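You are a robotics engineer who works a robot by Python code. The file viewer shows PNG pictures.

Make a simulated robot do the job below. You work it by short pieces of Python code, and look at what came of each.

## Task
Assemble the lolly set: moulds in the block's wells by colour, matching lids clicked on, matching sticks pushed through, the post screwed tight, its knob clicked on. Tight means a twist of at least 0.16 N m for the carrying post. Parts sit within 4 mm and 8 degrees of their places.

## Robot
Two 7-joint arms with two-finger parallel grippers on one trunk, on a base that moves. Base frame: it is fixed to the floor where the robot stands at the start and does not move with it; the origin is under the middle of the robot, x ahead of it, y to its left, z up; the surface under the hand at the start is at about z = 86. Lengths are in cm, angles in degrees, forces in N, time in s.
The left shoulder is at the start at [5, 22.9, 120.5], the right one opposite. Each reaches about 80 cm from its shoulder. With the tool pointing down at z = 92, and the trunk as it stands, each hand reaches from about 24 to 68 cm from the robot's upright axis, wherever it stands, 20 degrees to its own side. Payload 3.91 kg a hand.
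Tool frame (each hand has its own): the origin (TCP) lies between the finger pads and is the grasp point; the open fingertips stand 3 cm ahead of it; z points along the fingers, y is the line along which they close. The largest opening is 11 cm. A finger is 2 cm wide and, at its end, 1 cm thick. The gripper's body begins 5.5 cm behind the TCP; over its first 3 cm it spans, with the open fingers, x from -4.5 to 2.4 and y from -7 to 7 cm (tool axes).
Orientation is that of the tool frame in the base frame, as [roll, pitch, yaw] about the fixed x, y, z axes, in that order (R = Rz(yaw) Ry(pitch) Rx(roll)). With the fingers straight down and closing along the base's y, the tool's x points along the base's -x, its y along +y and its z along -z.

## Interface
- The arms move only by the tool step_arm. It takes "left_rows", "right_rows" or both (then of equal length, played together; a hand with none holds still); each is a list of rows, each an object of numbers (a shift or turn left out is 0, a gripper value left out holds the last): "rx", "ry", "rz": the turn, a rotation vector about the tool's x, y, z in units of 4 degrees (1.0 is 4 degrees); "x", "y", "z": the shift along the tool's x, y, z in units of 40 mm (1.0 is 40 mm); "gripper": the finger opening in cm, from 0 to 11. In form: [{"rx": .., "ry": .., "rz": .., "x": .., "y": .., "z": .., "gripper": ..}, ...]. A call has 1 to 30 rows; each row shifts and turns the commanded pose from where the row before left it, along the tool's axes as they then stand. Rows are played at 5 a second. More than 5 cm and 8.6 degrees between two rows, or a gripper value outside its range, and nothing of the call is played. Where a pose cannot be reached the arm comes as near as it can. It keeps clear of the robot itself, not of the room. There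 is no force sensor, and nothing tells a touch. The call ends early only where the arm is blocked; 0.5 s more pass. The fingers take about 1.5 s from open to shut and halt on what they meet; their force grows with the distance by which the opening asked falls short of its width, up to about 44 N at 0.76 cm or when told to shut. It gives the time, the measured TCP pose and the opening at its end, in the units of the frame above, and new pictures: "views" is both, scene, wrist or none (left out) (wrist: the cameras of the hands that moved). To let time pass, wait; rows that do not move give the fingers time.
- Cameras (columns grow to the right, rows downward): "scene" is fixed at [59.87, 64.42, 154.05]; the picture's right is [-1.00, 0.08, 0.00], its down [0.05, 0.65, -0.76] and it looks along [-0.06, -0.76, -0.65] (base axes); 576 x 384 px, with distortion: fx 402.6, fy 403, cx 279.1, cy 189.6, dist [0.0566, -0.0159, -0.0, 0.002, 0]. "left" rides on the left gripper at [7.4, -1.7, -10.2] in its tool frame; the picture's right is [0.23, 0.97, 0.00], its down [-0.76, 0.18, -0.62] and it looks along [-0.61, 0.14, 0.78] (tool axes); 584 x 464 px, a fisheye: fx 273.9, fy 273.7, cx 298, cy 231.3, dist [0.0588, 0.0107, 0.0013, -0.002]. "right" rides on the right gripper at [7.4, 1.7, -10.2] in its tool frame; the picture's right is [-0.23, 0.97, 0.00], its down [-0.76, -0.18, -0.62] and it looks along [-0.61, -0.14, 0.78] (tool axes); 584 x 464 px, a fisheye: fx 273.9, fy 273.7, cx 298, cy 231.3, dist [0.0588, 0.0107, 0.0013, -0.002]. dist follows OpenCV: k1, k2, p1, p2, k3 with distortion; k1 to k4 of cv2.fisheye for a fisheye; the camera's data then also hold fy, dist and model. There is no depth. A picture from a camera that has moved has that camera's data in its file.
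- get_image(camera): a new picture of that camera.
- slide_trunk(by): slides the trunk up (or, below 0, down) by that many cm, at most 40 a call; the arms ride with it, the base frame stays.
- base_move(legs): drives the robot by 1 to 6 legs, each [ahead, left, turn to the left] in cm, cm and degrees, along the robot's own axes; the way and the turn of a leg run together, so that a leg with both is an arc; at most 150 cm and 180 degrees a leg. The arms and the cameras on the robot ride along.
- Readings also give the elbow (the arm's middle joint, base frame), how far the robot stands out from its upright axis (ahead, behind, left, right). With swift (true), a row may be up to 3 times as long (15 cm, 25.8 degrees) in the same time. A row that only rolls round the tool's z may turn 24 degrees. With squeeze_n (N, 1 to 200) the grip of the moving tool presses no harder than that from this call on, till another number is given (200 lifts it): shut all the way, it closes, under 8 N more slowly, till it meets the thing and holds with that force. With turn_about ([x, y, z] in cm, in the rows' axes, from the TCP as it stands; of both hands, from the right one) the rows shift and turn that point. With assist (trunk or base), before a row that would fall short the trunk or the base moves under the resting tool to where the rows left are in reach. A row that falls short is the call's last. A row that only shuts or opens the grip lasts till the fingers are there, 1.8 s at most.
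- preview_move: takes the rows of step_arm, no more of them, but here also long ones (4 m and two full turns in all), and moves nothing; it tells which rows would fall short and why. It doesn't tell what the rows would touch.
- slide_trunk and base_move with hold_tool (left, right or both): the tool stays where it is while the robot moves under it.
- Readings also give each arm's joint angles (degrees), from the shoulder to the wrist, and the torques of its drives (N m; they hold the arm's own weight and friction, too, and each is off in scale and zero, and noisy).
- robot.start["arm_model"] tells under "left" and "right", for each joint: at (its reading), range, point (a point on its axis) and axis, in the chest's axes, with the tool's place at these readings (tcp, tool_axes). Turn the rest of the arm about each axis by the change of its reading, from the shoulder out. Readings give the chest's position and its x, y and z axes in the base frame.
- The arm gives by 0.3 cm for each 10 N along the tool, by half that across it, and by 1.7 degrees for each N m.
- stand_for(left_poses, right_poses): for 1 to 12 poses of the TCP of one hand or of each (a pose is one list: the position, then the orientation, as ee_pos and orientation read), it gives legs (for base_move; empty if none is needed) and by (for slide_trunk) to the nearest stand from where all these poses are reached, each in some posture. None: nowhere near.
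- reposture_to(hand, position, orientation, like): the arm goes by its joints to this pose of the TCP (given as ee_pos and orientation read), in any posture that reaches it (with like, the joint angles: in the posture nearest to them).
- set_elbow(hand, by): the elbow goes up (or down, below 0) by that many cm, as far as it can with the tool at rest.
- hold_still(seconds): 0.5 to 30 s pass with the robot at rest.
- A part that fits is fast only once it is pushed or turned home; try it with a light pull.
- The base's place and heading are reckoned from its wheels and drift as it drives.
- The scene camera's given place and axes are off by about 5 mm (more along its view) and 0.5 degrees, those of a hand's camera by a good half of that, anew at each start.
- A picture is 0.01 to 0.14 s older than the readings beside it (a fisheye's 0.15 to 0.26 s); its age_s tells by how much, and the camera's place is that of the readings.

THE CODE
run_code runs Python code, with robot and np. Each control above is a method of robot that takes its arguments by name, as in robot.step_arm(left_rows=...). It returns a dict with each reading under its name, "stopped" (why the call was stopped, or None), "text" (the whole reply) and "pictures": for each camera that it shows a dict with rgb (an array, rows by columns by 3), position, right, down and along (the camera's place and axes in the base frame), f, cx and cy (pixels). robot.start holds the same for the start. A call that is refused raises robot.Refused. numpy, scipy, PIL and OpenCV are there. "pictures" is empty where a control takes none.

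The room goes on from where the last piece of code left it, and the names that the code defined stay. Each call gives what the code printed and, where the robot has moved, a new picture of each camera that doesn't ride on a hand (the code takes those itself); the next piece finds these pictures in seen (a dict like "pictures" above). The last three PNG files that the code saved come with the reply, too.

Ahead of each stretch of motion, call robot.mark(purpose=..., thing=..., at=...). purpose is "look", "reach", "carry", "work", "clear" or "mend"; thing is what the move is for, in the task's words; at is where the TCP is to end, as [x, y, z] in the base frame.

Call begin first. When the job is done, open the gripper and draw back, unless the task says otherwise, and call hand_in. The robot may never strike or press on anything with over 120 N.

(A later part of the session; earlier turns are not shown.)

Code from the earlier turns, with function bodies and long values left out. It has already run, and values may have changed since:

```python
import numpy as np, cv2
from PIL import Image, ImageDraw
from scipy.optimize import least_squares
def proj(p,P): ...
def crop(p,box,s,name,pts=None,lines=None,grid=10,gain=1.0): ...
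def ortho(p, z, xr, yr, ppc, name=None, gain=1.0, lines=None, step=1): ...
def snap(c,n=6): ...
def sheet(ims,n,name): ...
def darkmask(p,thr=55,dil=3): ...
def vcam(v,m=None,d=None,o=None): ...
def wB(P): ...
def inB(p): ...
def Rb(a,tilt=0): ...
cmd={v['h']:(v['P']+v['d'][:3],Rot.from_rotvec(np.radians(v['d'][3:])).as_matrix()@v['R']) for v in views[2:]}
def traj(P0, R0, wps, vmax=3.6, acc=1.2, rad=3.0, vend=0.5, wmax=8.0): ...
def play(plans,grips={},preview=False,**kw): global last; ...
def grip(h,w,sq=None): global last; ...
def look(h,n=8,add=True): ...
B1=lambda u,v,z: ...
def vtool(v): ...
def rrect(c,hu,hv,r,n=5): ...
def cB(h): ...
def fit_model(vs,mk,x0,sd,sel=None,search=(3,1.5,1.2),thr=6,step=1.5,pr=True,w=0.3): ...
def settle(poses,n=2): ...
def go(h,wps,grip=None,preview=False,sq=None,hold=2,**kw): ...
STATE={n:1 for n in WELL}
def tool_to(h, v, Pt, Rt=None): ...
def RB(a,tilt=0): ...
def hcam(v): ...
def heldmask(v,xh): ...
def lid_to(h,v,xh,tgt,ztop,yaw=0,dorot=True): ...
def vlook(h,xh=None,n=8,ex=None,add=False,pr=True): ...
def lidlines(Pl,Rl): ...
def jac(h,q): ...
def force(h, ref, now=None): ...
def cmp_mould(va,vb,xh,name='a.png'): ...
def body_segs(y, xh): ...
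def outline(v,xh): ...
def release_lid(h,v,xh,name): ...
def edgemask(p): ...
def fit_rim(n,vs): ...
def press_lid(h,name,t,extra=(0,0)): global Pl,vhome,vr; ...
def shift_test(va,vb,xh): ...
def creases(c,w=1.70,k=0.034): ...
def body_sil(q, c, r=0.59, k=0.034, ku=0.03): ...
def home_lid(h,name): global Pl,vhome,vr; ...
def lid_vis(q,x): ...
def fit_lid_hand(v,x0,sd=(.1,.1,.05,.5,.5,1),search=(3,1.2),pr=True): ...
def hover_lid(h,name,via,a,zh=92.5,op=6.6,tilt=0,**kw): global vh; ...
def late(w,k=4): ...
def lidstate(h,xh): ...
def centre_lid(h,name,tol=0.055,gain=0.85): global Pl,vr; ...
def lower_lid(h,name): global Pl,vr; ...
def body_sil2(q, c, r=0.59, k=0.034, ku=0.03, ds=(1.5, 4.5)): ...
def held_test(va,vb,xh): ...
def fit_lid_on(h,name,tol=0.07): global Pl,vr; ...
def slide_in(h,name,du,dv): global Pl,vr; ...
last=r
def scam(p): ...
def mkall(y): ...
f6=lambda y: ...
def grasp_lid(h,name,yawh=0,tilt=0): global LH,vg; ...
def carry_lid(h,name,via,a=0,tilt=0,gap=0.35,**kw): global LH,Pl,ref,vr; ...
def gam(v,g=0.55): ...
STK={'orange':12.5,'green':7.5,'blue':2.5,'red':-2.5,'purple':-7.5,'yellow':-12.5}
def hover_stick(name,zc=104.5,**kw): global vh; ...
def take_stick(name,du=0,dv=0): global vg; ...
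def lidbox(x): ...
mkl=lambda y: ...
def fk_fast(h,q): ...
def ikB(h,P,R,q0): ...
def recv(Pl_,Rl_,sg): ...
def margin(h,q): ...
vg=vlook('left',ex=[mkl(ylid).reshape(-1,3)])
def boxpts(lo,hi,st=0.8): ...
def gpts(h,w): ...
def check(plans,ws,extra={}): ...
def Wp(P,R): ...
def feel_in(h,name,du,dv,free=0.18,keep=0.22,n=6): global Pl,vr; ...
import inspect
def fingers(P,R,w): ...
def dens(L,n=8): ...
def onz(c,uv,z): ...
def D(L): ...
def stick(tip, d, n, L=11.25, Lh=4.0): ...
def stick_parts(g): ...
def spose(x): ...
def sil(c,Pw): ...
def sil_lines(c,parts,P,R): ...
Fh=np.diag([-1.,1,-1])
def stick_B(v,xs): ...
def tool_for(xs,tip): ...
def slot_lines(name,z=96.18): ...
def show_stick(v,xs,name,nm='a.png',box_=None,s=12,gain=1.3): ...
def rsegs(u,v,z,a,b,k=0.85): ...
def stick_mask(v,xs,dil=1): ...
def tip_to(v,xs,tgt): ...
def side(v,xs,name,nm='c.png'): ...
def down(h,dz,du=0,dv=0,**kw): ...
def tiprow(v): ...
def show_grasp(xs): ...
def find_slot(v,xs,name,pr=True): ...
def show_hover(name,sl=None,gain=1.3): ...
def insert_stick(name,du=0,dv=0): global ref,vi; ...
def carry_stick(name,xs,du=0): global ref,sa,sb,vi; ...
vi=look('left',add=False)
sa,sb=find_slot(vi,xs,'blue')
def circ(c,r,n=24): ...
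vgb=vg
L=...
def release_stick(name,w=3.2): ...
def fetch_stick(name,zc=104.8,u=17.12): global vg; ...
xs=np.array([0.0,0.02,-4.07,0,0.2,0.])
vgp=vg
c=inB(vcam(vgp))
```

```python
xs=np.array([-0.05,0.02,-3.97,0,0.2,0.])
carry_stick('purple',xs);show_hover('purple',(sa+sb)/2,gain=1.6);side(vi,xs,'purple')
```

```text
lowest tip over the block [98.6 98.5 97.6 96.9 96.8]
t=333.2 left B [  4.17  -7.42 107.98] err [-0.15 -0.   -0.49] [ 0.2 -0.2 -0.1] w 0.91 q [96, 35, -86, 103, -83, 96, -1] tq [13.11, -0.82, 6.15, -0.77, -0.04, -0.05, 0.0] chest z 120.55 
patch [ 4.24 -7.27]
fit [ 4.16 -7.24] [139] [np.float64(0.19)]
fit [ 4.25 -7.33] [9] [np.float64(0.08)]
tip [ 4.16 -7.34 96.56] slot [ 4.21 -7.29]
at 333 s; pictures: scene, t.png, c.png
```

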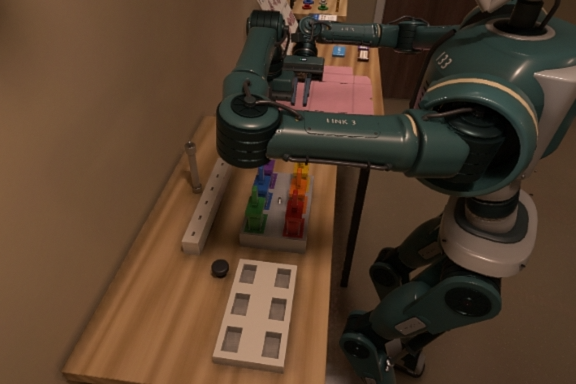

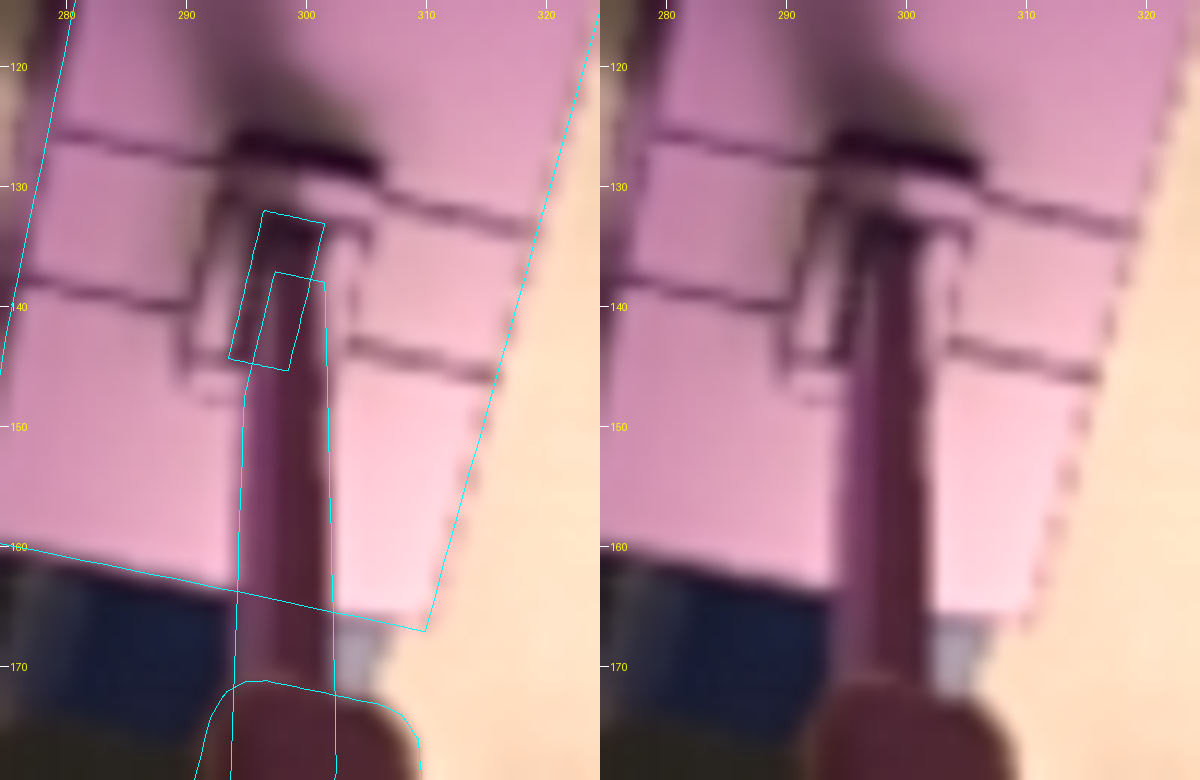

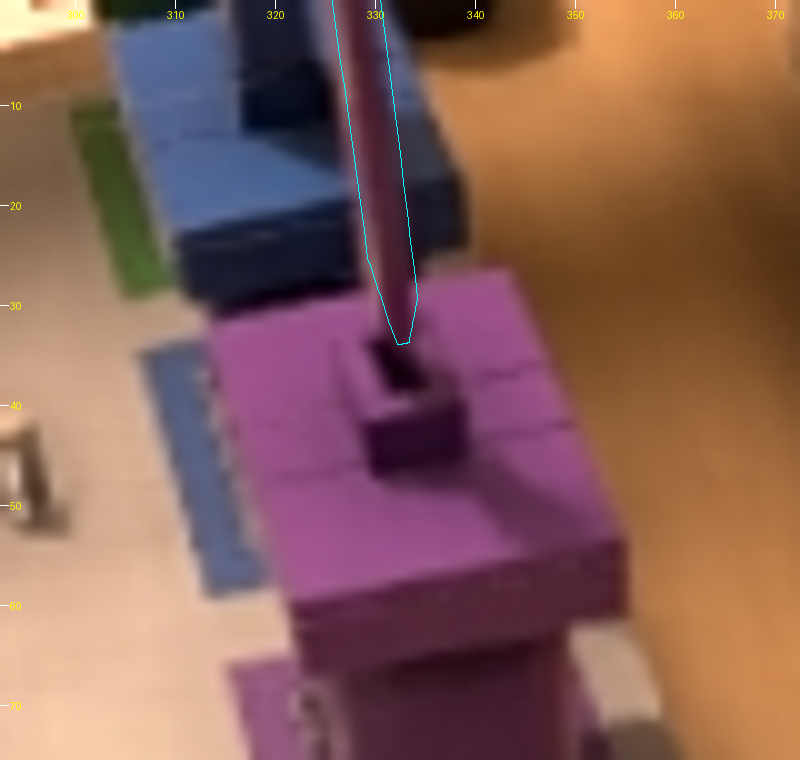

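```python
F=insert_stick('purple',0.0,0.08)
vo=look('right',add=False);crop(inB(vcam(vo)),(220,0,380,120),7,'b.png',gain=1.8)
```

```text
t=334.1 left B [  4.16  -7.3  106.79] err [-0.16  0.04 -0.47] [ 0.2 -0.1 -0.1] w 0.91 q [95, 35, -87, 104, -85, 95, -1] tq [13.38, -0.64, 6.04, -0.37, -0.03, -0.03, 0.02] chest z 120.55 
F [ 0.5 -0.3 -0.1]
t=336.2 left B [  4.29  -7.31 100.37] err [-0.03  0.09  0.13] [ 0.2 -0.2 -0.1] w 0.91 q [88, 36, -90, 104, -92, 89, -1] tq [8.81, -0.78, 3.38, -0.16, -0.45, -0.45, 0.02] chest z 120.46 
F [-0.6  2.  10.5]
shoulder [ 4.32 -7.3  96.44]
at 336 s; pictures: scene, a.png, b.png
```

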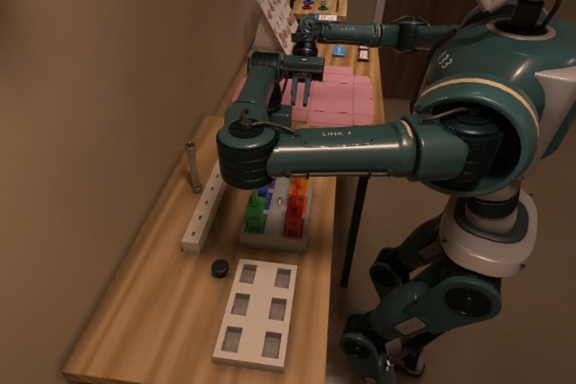

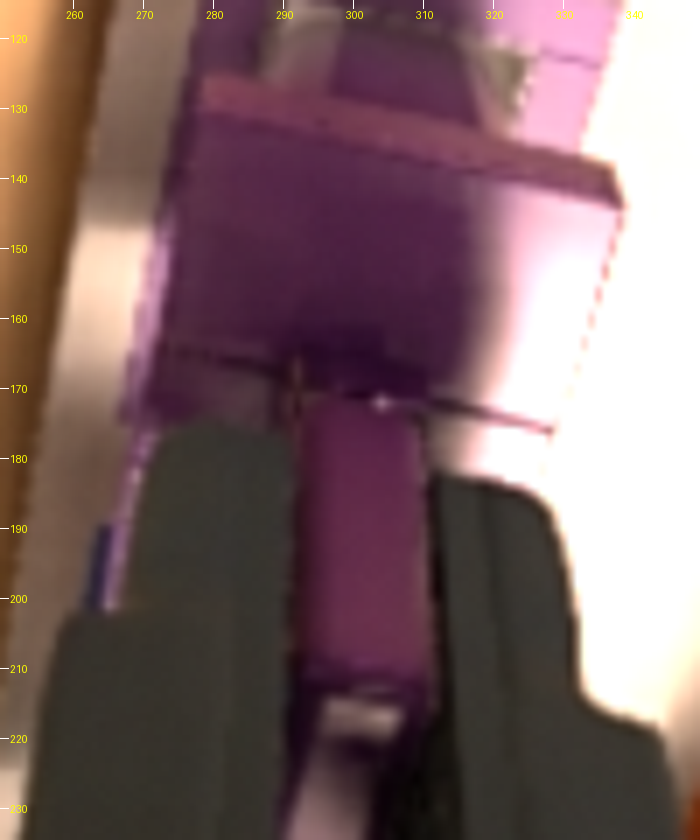

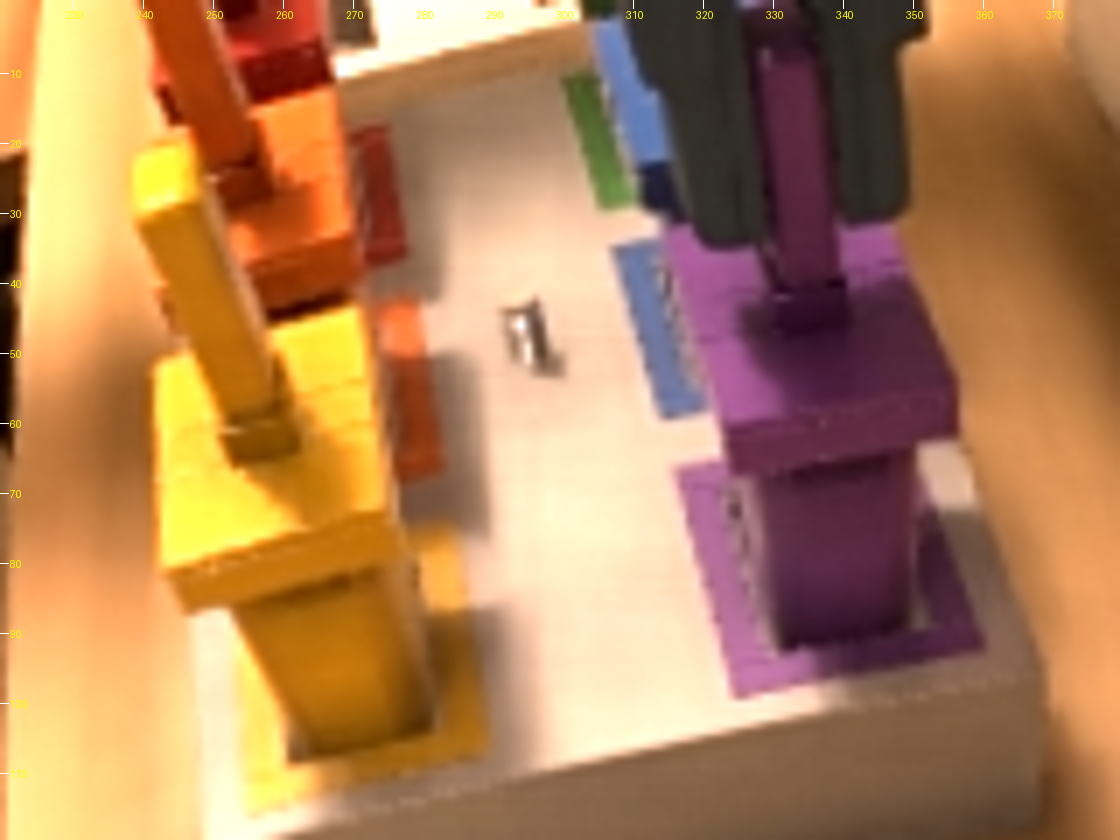

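```python
VS5=scam(snap('scene',10))
c1=inB(vcam(vgp));c2=inB(vcam(vgb));c3=inB(vcam(vo))
print(VS5['position'].round(1))
def post_lines(c,x,g):
    L=[]
    for r,z0,z1 in g:
        Q=np.r_[circ((x[0],x[1],z0),r),circ((x[0],x[1],z1),r)];i=sil(c,Q);L+=[Q[np.r_[i,i[0]]],circ((x[0],x[1],z1),r)]
    return D(L)
PG=[(1.25,86,87.3),(0.85,87.3,97.3),(1.3,97.3,99.8),(0.4,99.8,100.8)];px_=(22.25,-5.6)
crop(c1,(130,110,270,290),6,'a.png',gain=1.7,lines=post_lines(c1,px_,PG))
crop(VS5,(170,130,220,200),14,'b.png',gain=1.7,lines=post_lines(VS5,px_,PG))
print(proj(c3,np.array([[22.25,-5.6,86],[22.25,-5.6,101]])))
crop(c3,(400,0,584,200),5,'c.png',gain=1.7,lines=post_lines(c3,px_,PG))
```

```text
[ -9.6  68.8 153.9]
[[458.03645478  74.90635469]
 [490.68901025 -23.00066859]]
at 336 s; pictures: a.png, b.png, c.png
```

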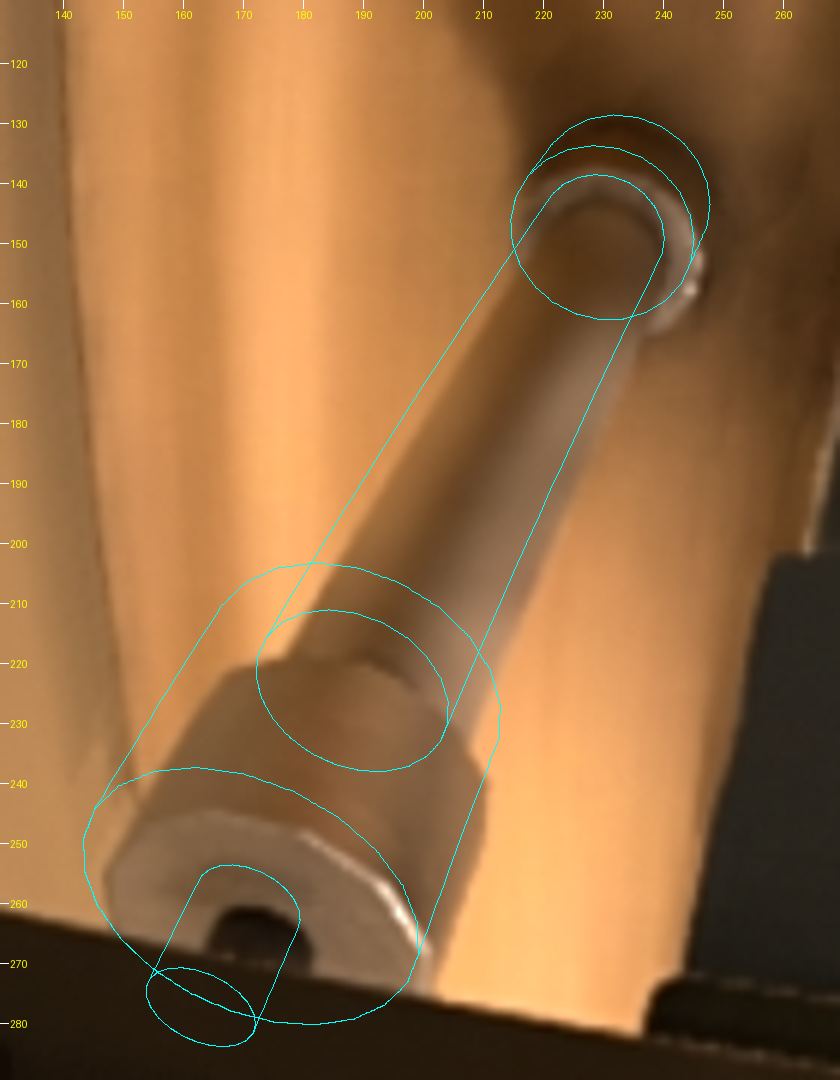

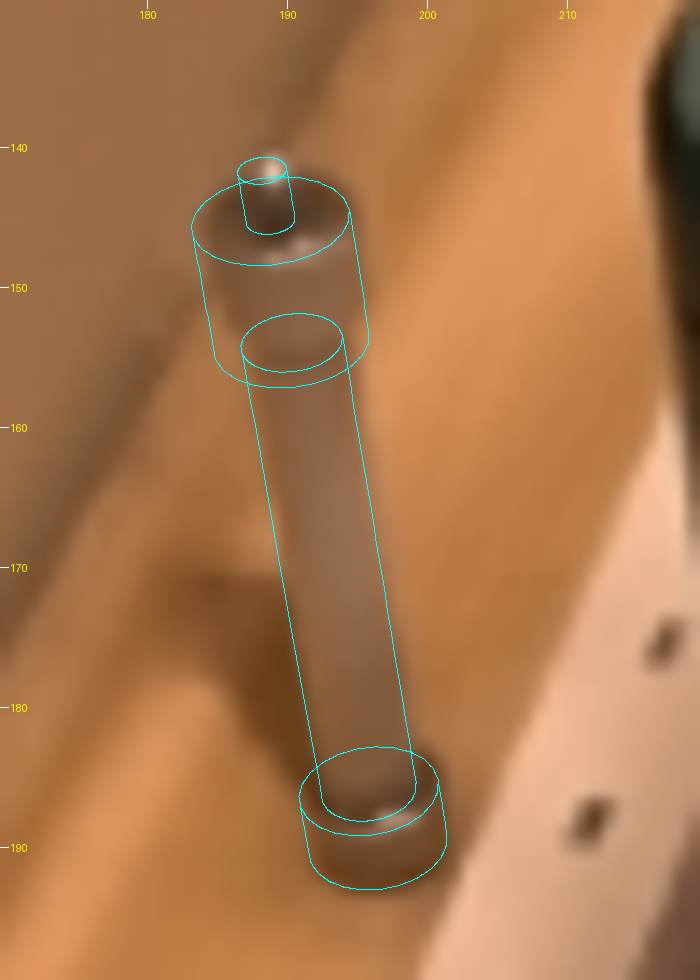

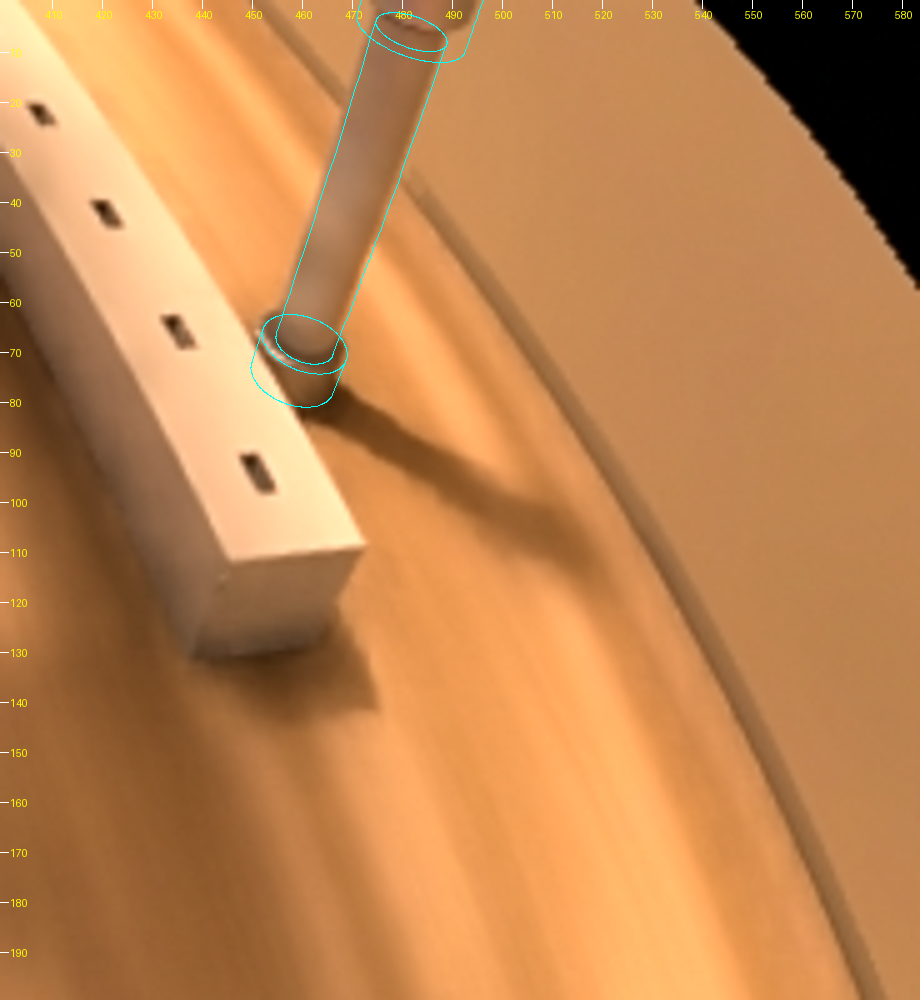

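```python
obs=[(c1,'ht',[(147,256),(152,248),(165,244.5),(180,248.5),(193,257.5),(201,270),(202,276)]),
(c1,'hb',[(168,221),(180,219),(191,219.5),(206,232),(210.5,241)]),
(c1,'ct',[(216,147),(222,139.5),(230,137.5),(240,141),(246,151),(245.5,158),(241,164),(237,165.5)]),
(c1,'sb',[(229,142.5),(238,147),(240.5,154)]),
(c1,'pb',[(163.5,266),(167,261.5),(173,260.5),(179,263),(181.5,269)]),
(c2,'ht',[(138,3),(143,22),(162,40),(186,42.5),(207,33),(223,15),(225,0)]),
(c2,'ct',[(238,33),(245,38),(253,39.5),(263,36.5),(270,28),(272,19),(268,8),(260,2)]),
(c2,'pb',[(160,7),(170,10.5),(180,10.5),(190,6),(194,0)])]
def res(x):
    u,v,rh,zt,zb,rc,zc,rs,rp=x;T={'ht':(rh,zt),'hb':(rh,zb),'ct':(rc,zc),'sb':(rs,zc),'pb':(rp,zt)};o=[]
    for c,k,pts in obs:
        r,z=T[k]
        for p in pts:
            q=onz(c,p,z);o.append((np.hypot(q[0]-u,q[1]-v)-r)*274/np.linalg.norm(q-c['position']))
    return np.array(o)
s=least_squares(res,[22.2,-5.4,1.3,99.8,98,1.25,87.3,.85,.4]);print(s.x.round(2),np.std(s.fun).round(2));PX=s.x
u,v,rh,zt,zb,rc,zc,rs,rp=PX
for c,k,pts in obs:
    if k in('ht','hb'):
        print(k,[(round(float(np.degrees(np.arctan2(q[1]-v,q[0]-u)))),round(float(np.hypot(q[0]-u,q[1]-v)),2)) for q in [onz(c,p,zt if k=='ht' else zb) for p in pts]])
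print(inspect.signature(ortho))
i1=ortho(c1,zt,(u-2,u+2),(v-2,v+2),120,'im',lines=[circ((u,v,zt),rh)]);i2=ortho(c2,zt,(u-2,u+2),(v-2,v+2),120,'im',lines=[circ((u,v,zt),rh)])
sheet([i1,i2],2,'a.png')
```

```text
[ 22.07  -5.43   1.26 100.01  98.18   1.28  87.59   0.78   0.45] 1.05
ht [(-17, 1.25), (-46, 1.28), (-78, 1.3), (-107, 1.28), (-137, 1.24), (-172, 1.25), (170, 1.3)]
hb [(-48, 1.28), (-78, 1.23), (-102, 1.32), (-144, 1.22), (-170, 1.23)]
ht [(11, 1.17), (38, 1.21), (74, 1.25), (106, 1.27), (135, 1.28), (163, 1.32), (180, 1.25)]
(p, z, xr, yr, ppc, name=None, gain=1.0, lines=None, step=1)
at 336 s; pictures: a.png
```

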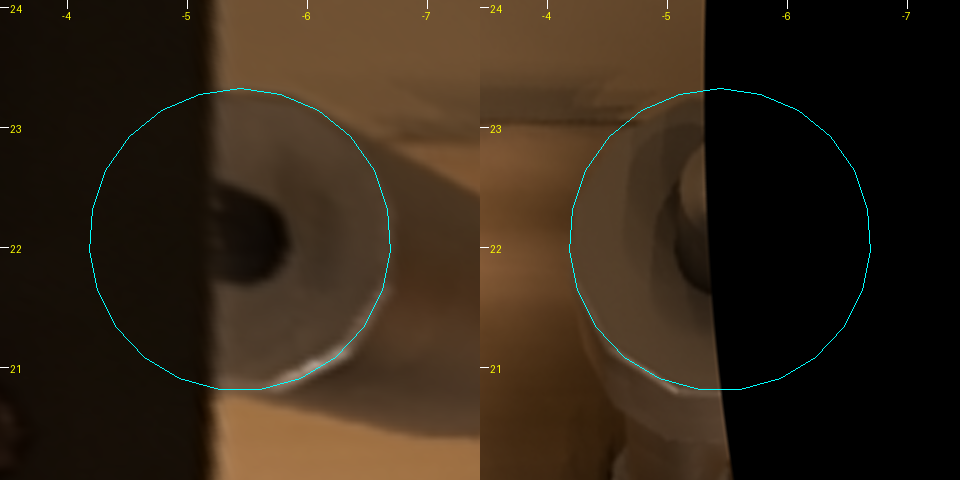

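```python
print(np.array(robot.start['arm_model']['left']['range']))
print('table back edge',[onz(c1,p,86).round(1) for p in((140,100),(141,160),(148,220))])
q=last['left_joint angles']
for P_,a in (((4.2,-7.4,105),90),((10,-6.5,105),140),((16,-6,105),190),((22.07,-5.43,105),238),((22.07,-5.43,101),238),((22.07,-5.43,116.8),238),((10,-2,116.8),232),((0,0,116.8),228),((0,0,106),228),((0,0,106),150),((0,0,106),60),((0,0,106),-20),((0,0,106),-80)):
    q,e=ikB('left',P_,RB(a),q);print(P_,a,q.round(),round(e,3))
m=cB('left')
pl_=traj(*cmd['left'],[(B1(m[0],m[1],105.2),None),(B1(13,-6.4,105.4),Rb(164)),(B1(22.1,-5.45,105.4),Rb(238))],rad=2.0,wmax=8.4,vend=0.6)
mx=max(wB(gpts('left',5)@R.T+P)[:,0].max() for P,R in pl_);print(len(pl_),'farthest u',mx.round(1))
pr_=traj(*cmd['right'],[(B1(0,-16,97),Rb(-90,50)),(B1(0,-12.2,94.0),None)],vmax=2.0,acc=0.6,vend=0.3)
check({'left':pl_,'right':pr_},{'left':5,'right':1})
play({'left':settle(pl_),'right':settle(pr_)},preview=True)
```

```text
[[ -66.  170.]
 [ -23.  147.]
 [-147.  147.]
 [   2.  144.]
 [-164.  164.]
 [-115.  115.]
 [-172.  172.]]
table back edge [array([30.7, -8.2, 86. ]), array([30.9, -2.5, 86. ]), array([30.8,  4.6, 86. ])]
(4.2, -7.4, 105) 90 [ 93.  36. -87. 104. -87.  94.  -1.] 0.0
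(10, -6.5, 105) 140 [ 93.  35. -88.  93. -87.  94.  38.] 0.0
(16, -6, 105) 190 [ 94.  32. -89.  78. -88.  93.  76.] 0.0
(22.07, -5.43, 105) 238 [ 94.  26. -90.  58. -88.  93. 111.] 0.0
(22.07, -5.43, 101) 238 [ 90.  26. -91.  59. -90.  89. 111.] 0.0
(22.07, -5.43, 116.8) 238 [104.  21. -87.  49. -85. 105. 107.] 0.0
(10, -2, 116.8) 232 [106.  40. -84.  92. -77. 105. 126.] 0.0
(0, 0, 116.8) 228 [108.  47. -82. 115. -69. 104. 139.] 0.0
(0, 0, 106) 228 [ 97.  50. -89. 122. -83.  93. 140.] 0.0
(0, 0, 106) 150 [ 95.  50. -87. 122. -84.  94.  62.] 0.0
(0, 0, 106) 60 [ 93.  50. -84. 122. -84.  96. -28.] 0.0
(0, 0, 106) -20 [  91.   50.  -82.  122.  -85.   97. -108.] 0.0
(0, 0, 106) -80 [  90.   50.  -81.  122.  -85.   98. -168.] 0.0
23 farthest u 28.4
rows 23 lowest {'left': 98.0, 'right': 91.3} hands apart 5.48
25 every row is in reach
at 336 s; pictures: scene
```

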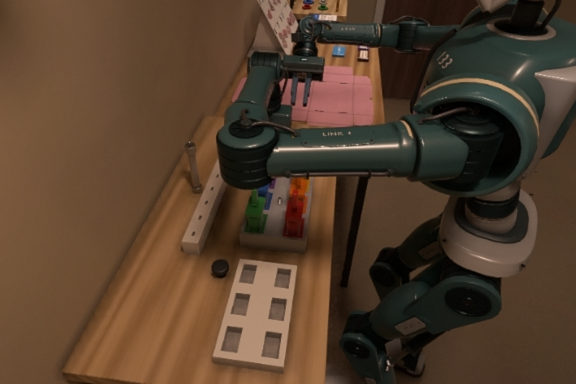

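```python
release_stick('purple',3.2)
robot.mark(purpose='reach',thing='carrying post',at=B1(22.07,-5.43,101.05).round(1).tolist())
m=cB('left')
pl_=traj(*cmd['left'],[(B1(m[0],m[1],105.2),None),(B1(13,-6.4,105.4),Rb(164)),(B1(22.1,-5.45,105.4),Rb(238))],rad=2.0,wmax=8.3,vend=0.4)
pr_=traj(*cmd['right'],[(B1(0,-16,97),Rb(-90,50)),(B1(0,-12.2,94.0),None)],vmax=2.0,acc=0.6,vend=0.3)
pr_=[cmd['right']]*(len(pl_)-len(pr_))+pr_
check({'left':pl_,'right':pr_},{'left':5,'right':1})
play({'left':settle(pl_),'right':settle(pr_)},{'left':late(5.0,6),'right':late(0,12)})
vp=look('left',add=False);vo=look('right',add=False)
PG=[(1.28,86,87.6),(0.8,87.6,98.2),(1.28,98.2,100.0),(0.42,100,101)];px_=(22.07,-5.43)
c=inB(vcam(vp));print(vtool(vp)[0].round(2))
crop(c,(240,80,360,230),7,'a.png',gain=1.7,lines=post_lines(c,px_,PG));crop(c,(240,80,360,230),7,'b.png',gain=1.7)
Image.fromarray(np.clip(vo['p']['rgb']*1.4,0,255).astype(np.uint8)).resize((1168,928)).save('c.png')
```

```text
t=337.0 left B [ 4.39 -7.36 99.79] err [ 0.07  0.04 -0.45] [ 0.4 -0.1 -0.2] w 3.2 q [88, 35, -91, 104, -92, 89, -1] tq [13.95, -0.29, 6.34, 0.06, 0.01, 0.01, -0.03] chest z 120.44 
rows 23 lowest {'left': 98.1, 'right': 91.3} hands apart 12.37
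t=342.1 left B [ 22.12  -5.45 105.12] err [ 0.02 -0.   -0.28] [ 0.2  0.1 -0. ] w 5.02 q [94, 25, -90, 58, -88, 93, 110] tq [16.6, -0.05, 5.19, -0.15, 0.0, 0.03, -0.06] chest z 120.74 
t=342.1 right B [ 3.000e-02 -1.216e+01  9.424e+01] err [0.03 0.04 0.24] [0.4 0.  0.1] w 0.01 q [60, 23, -76, 87, -75, 60, -60] tq [11.46, -1.3, 7.08, 1.9, 0.33, -0.41, -0.03] chest z 120.74 
[ 22.11  -5.42 105.22]
at 342 s; pictures: scene, a.png, b.png, c.png
```

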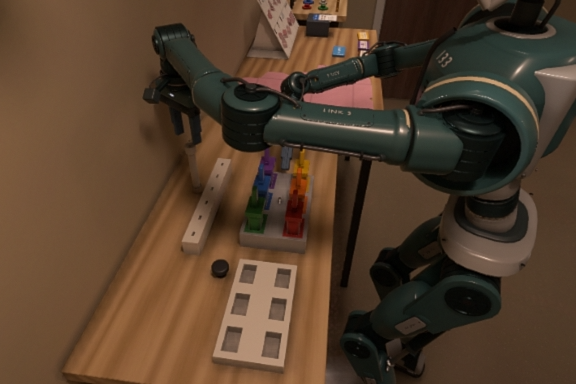

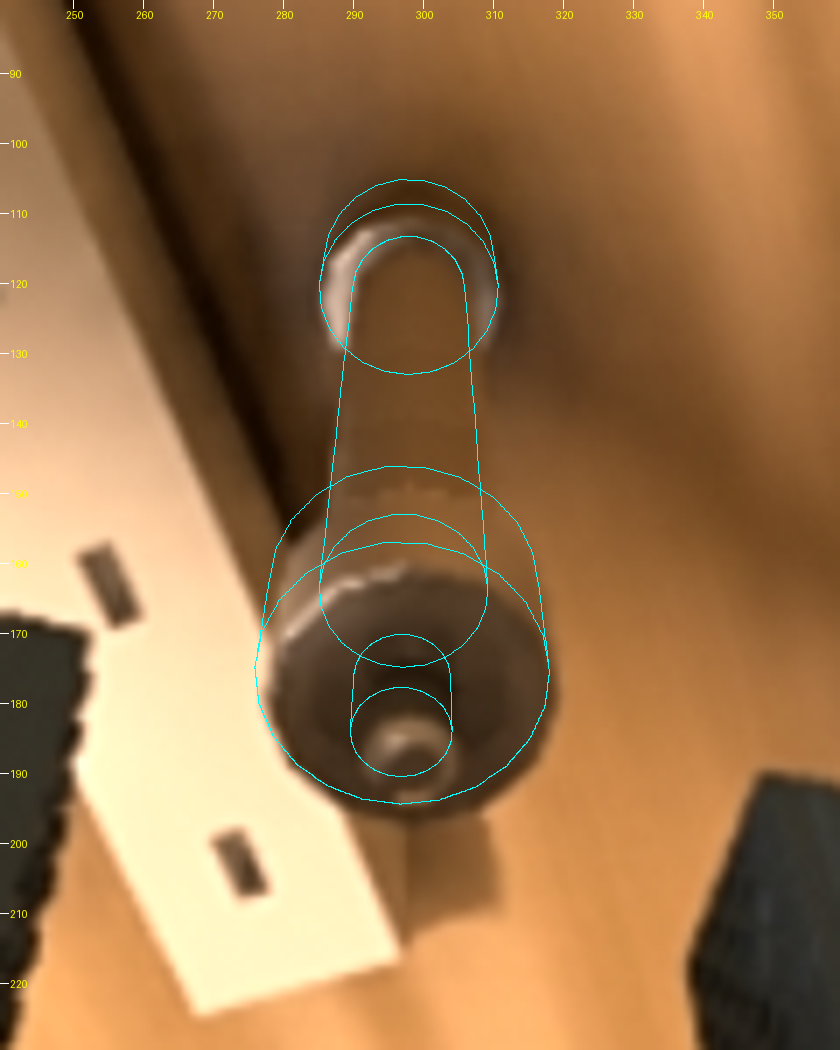

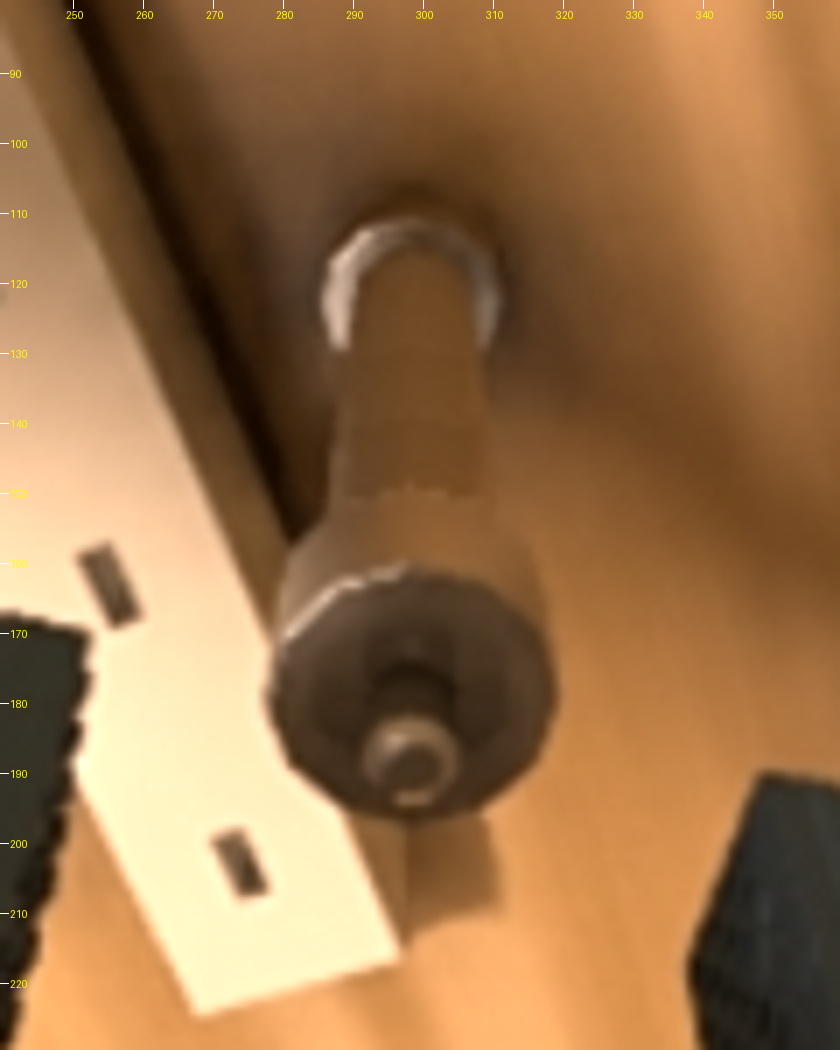

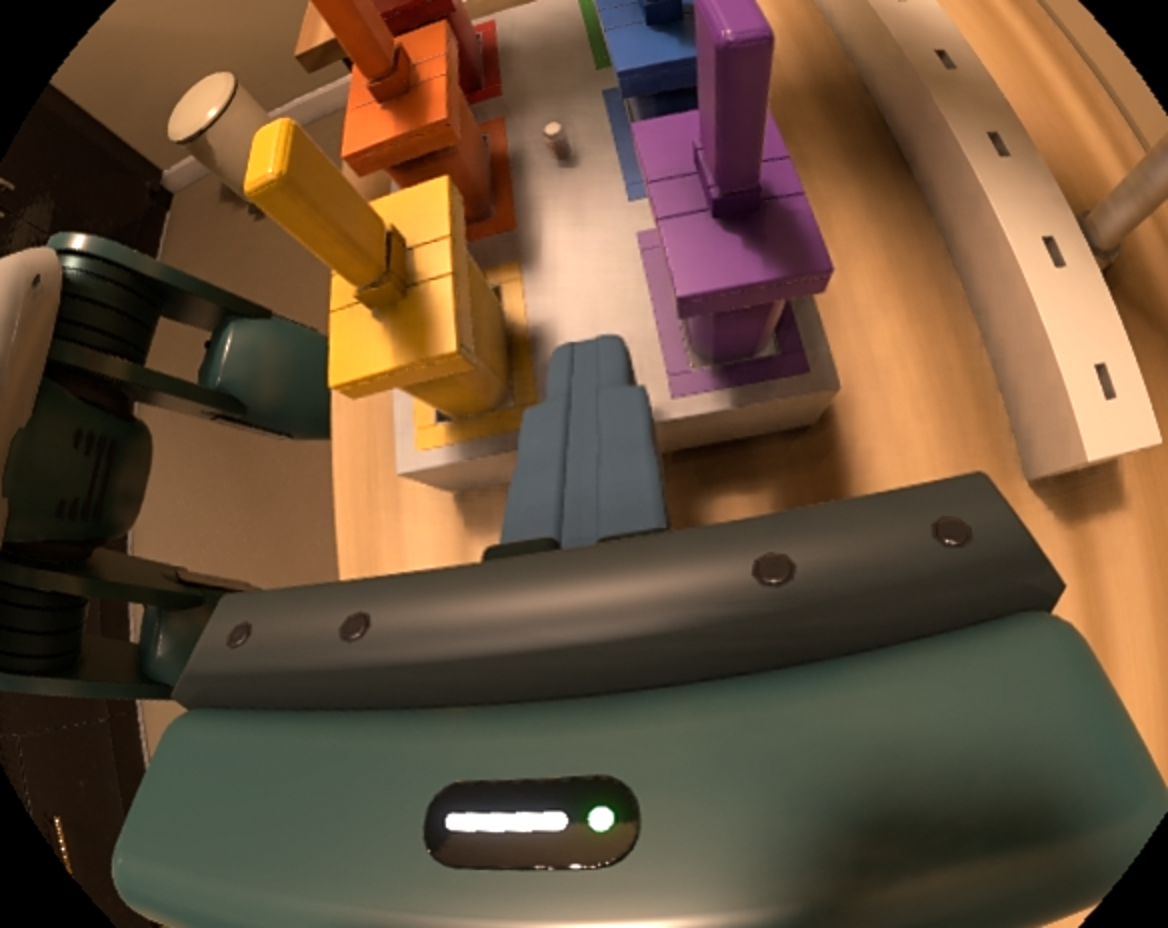

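```python
c4=inB(vcam(vp))
o4=[(c4,'ht',[(277.5,179),(281,189),(288,194.5),(298,197),(309,195),(316,189),(319.5,179),(316,170),(308,163.5),(297,160.3),(287,162.5),(280,170)]),
(c4,'ct',[(285.5,122),(288,114.5),(297,110.5),(306,112.5),(311,121),(310,127)])]
for c,k,pts in o4:
    z={'ht':100.0,'ct':87.6}[k];Q=np.array([onz(c,p,z)[:2] for p in pts])
    s=least_squares(lambda x:np.hypot(*(Q-x[:2]).T)-x[2],[22,-5.5,1.2]);print(k,s.x.round(2))
    if k=='ht': hc=s.x[:2];print(np.degrees(np.arctan2(*(Q-hc).T[::-1])).round())
print('pin top',[onz(c4,(298,189.3),z).round(2) for z in(101,101.2,101.4)])
ortho(c4,100.0,(hc[0]-2,hc[0]+2),(hc[1]-2,hc[1]+2),150,'a.png',gain=2.0,lines=[circ((*hc,100),1.26)])
```

```text
ht [22.07 -5.66  1.27]
[ 159. -167. -140. -110.  -77.  -50.  -17.   13.   43.   74.  101.  130.]
ct [22.05 -5.6   1.29]
pin top [array([ 22.02,  -5.78, 101.  ]), array([ 22.06,  -5.67, 101.2 ]), array([ 22.1 ,  -5.56, 101.4 ])]
at 342 s; pictures: a.png
```

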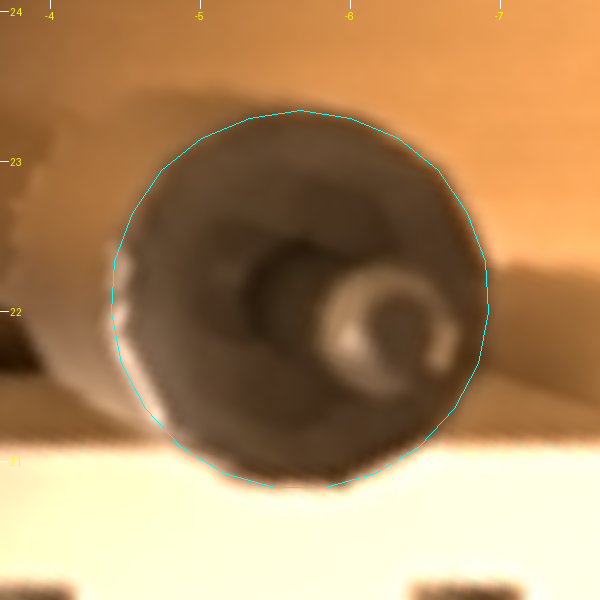

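```python
go('left',[tool_to('left',vp,(22.07,-5.64,103.5)),tool_to('left',vp,(22.07,-5.64,101.1))],vmax=1.3,acc=0.5,vend=0.2,rad=1.0)
def circsegs(c,r,n=12,a0=0,sel=None):
    t=np.radians(a0+np.arange(n+1)*360/n);Q=np.c_[c[0]+r*np.cos(t),c[1]+r*np.sin(t),np.full(n+1,c[2])]
    S=np.stack([Q[:-1],Q[1:]],1);return S if sel is None else S[sel]
vp2=look('left',add=False);P,R=vtool(vp2);ch=hcam(vp2);zt=100.0-P[2];print(P.round(2))
xh_=fit_model([(ch,darkmask(vp2['p'])&False)],lambda x:circsegs((x[0],x[1],zt),1.29,12,15),[0,0],[.3,.3],search=(5,2,1.2),thr=3,step=1.0)
crop(ch,(250,100,350,260),7,'a.png',gain=1.8,lines=[circ((*xh_,zt),1.29,13),circ((*xh_,87.6-P[2]),1.29),circ((0,0,zt),.05)])
```

```text
t=343.8 left B [ 21.79  -5.6  100.79] err [-0.26  0.08 -0.49] [ 0.2  0.1 -0.1] w 5.02 q [90, 25, -91, 58, -90, 89, 111] tq [16.48, 0.38, 5.17, -0.05, -0.01, -0.09, -0.03] chest z 120.74 
[ 21.83  -5.6  100.91]
fit [-0.16  0.09] [130] [np.float64(0.24)]
at 344 s; pictures: scene, a.png
```

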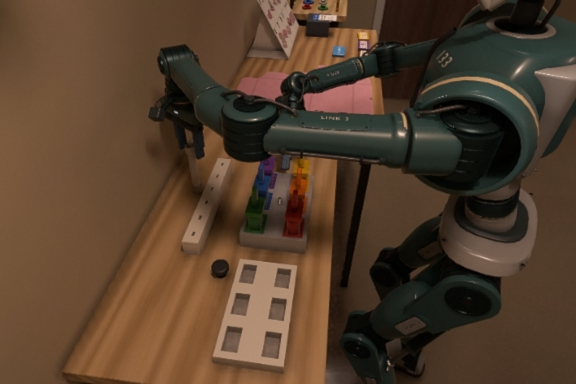

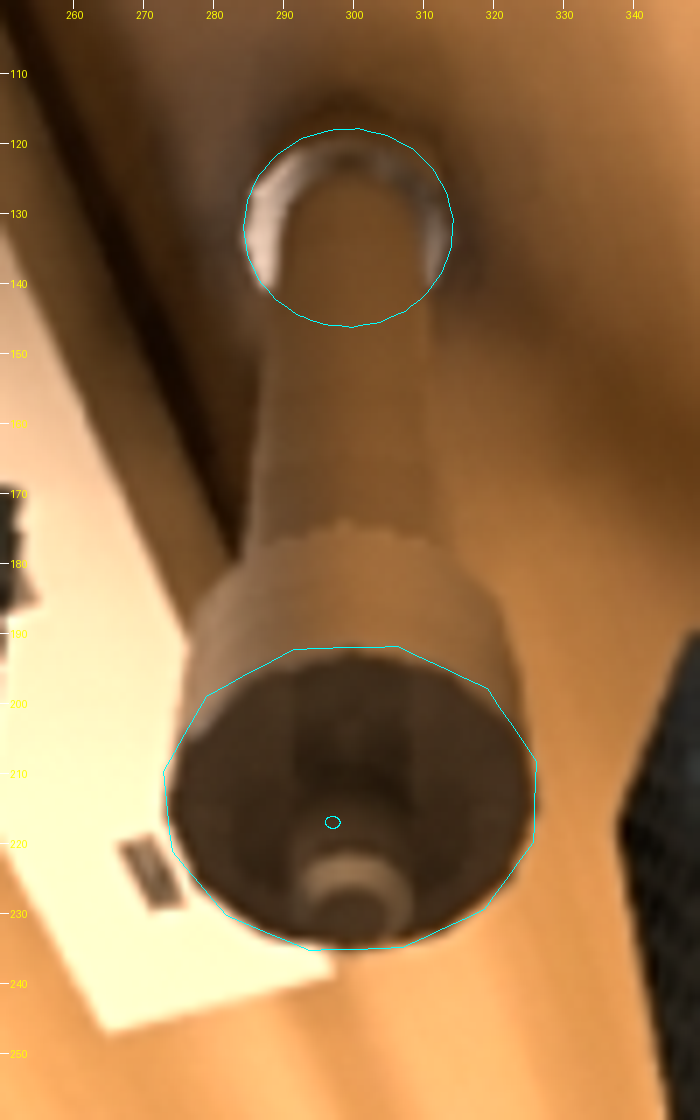

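```python
ref0=last
grip('left',0,sq=30)
vp3=look('left',add=False);P,R=vtool(vp3);ch=hcam(vp3);zt=100.0-P[2];print(P.round(2),'F',force('left',ref0))
crop(ch,(250,100,350,260),7,'a.png',gain=1.8,lines=[circ((-.14,0,zt),1.27,13),circ((-.1,0,87.6-P[2]),1.29),circ((-.14,0,zt+1.2),.25)])
crop(ch,(250,100,350,260),7,'b.png',gain=1.8)
```

```text
t=345.2 left B [ 21.8   -5.58 100.77] err [-0.26  0.09 -0.51] [ 0.2  0.1 -0.1] w 2.49 q [90, 26, -91, 58, -90, 89, 111] tq [16.93, -0.38, 5.21, -0.31, 0.03, 0.05, -0.03] chest z 120.74 
[ 21.84  -5.59 100.89] F [ 0.4 -0.3 -0.7]
at 345 s; pictures: scene, a.png, b.png
```

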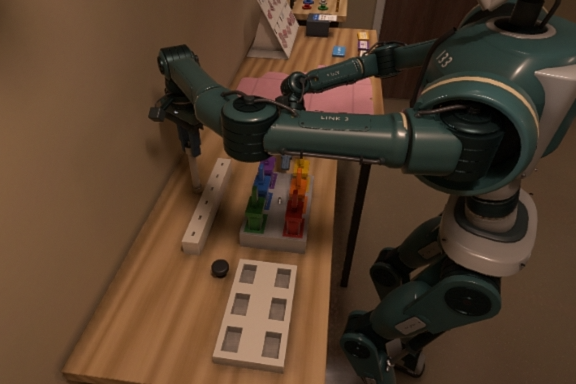

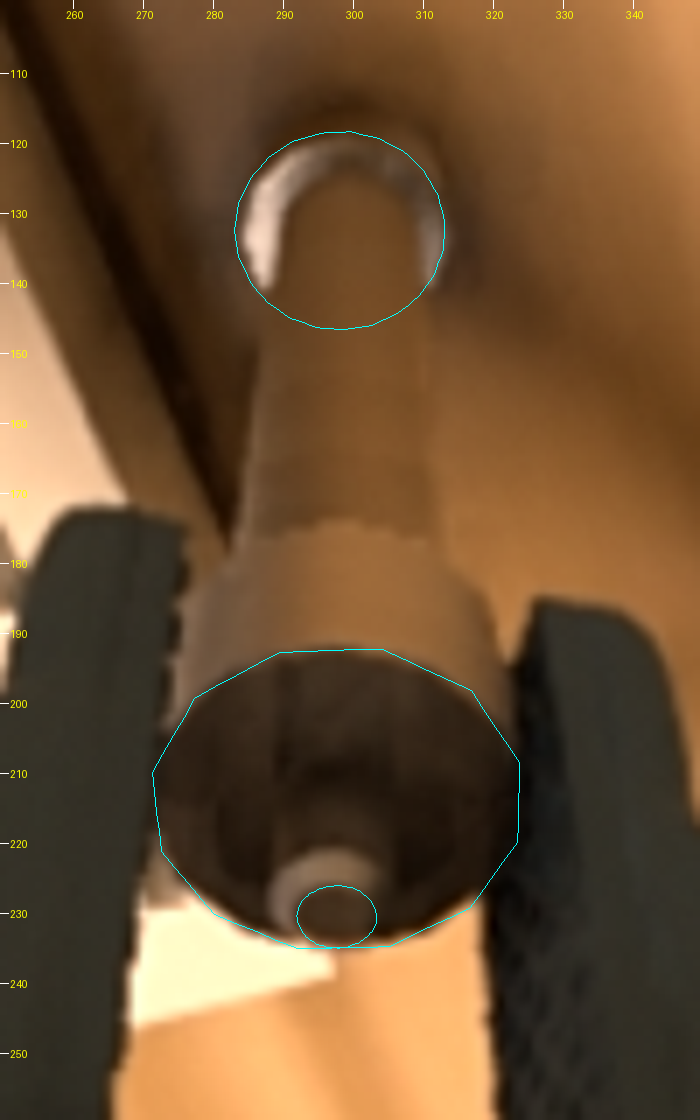

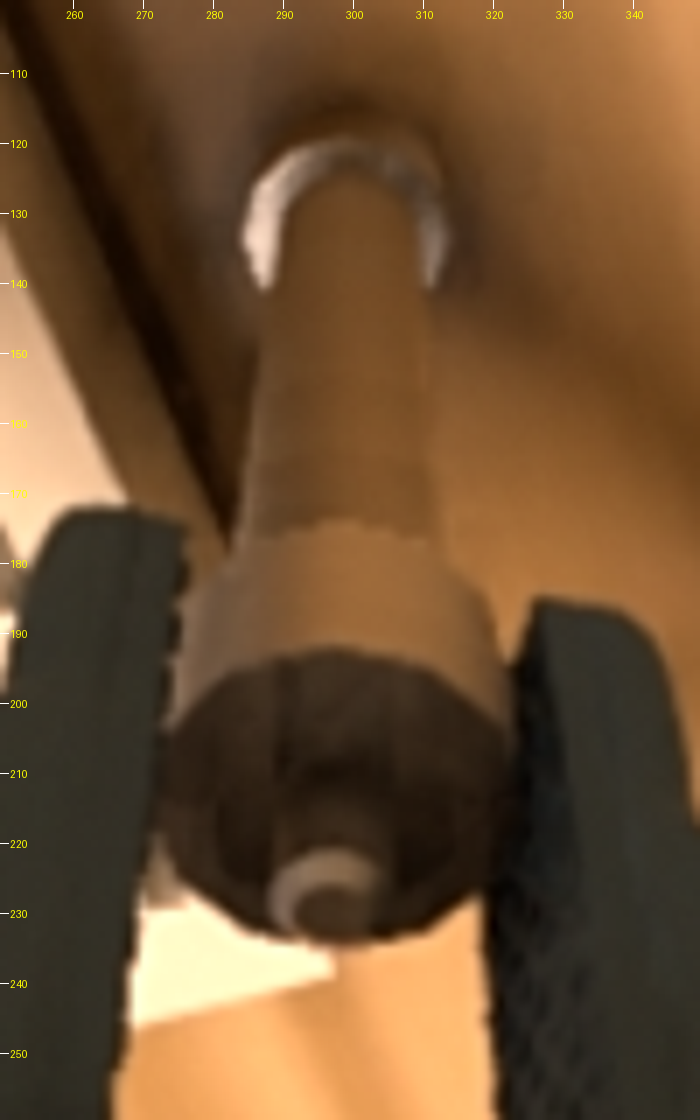

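```python
m=cB('left');LP=14.85
robot.mark(purpose='carry',thing='carrying post',at=B1(0,0,105.2).round(1).tolist())
wps=[(B1(m[0],m[1],107),None),(B1(10,-2.4,117.1),None),(B1(0,-0.05,117.1),None),(B1(0,-0.05,107.2),None)]
pl_=traj(*cmd['left'],wps,rad=1.6,vmax=2.8,acc=0.7,vend=0.2)
for P,R in pl_: print((wB(P)[0]-[0,0,LP+.3]).round(1),end='')
print()
go('left',wps,rad=1.6,vmax=2.8,acc=0.7,vend=0.2,preview=True)
```

```text
[22.1 -5.7 86.6][22.1 -5.7 87.7][22.1 -5.7 89.6][21.7 -5.6 91.9][19.9 -5.1 93.7][17.8 -4.5 95.4][15.8 -4.  97.1][13.8 -3.4 98.8][ 11.8  -2.9 100.5][  9.6  -2.3 101.8][  7.1  -1.7 101.9][  4.4  -1.1 101.9][  1.8  -0.5 101.9][ 1.00e-01 -1.00e-01  1.01e+02][ 0.  -0.  98.4][ 0.  -0.  96.1][ 0.  -0.  94.2][ 0. -0. 93.][ 0.  -0.  92.2][ 0. -0. 92.]
22 every row is in reach
at 345 s; pictures: scene
```

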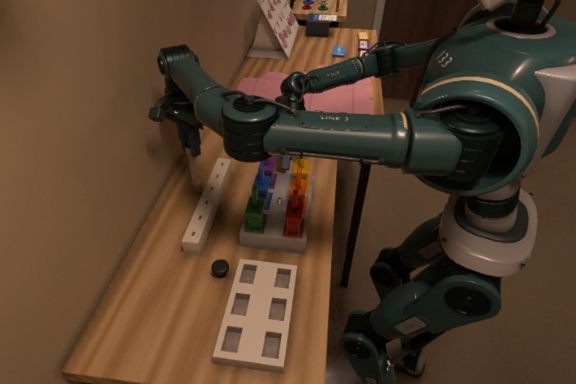

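```python
go('left',wps,rad=1.6,vmax=2.5,acc=0.6,vend=0.2)
ref=last;print('weight',force('left',ref0))
def post_views(xp,h=None):
    global vi,vo
    vi=vlook('left',ex=[np.r_[circ((0,0,90),1.6),circ((0,0,106),1.6)]]);vo=look('right',add=False)
    P,R=vtool(vi);ax=lambda z:P+R@Fh@np.array([xp[0]+xp[2]*(z+1)/14,xp[1]+xp[3]*(z+1)/14,z])
    b=ax(-LP);print('foot',b.round(2),'head',ax(-1).round(2))
    G=[(1.28,b[2],b[2]+1.6)];ST=[(0.35,90,91.25)]
    c=inB(vcam(vi));crop(c,(255,80,345,170),10,'a.png',gain=1.6,lines=post_lines(c,b,G)+post_lines(c,(0,0),ST))
    c=inB(vcam(vo));crop(c,(245,20,315,100),12,'b.png',gain=1.6,lines=post_lines(c,b,G)+post_lines(c,(0,0),ST));crop(c,(245,20,315,100),12,'c.png',gain=1.6)
xp=[-0.14,-0.03,-0.06,-0.08]
post_views(xp)
```

```text
t=350.1 left B [ 3.0000e-02 -1.2000e-01  1.0681e+02] err [ 0.03 -0.07 -0.39] [ 0.2  0.1 -0.1] w 2.49 q [101, 50, -93, 121, -81, 91, 150] tq [11.86, -1.18, 6.11, -1.08, 0.06, 0.07, -0.02] chest z 120.84 
weight [-0.5  0.7  1.1]
pnp n 93 mad 0.07 d [ 0.08 -0.03 -0.05 -0.02 -0.05  0.03] tool [ 8.0000e-02 -8.0000e-02  1.0681e+02] vs cmd [ 0.08 -0.03 -0.39] [ 0.14  0.02 -0.1 ]
foot [ 0.16 -0.   91.96] head [1.3000e-01 5.0000e-02 1.0581e+02]
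at 350 s; pictures: scene, a.png, b.png, c.png
```

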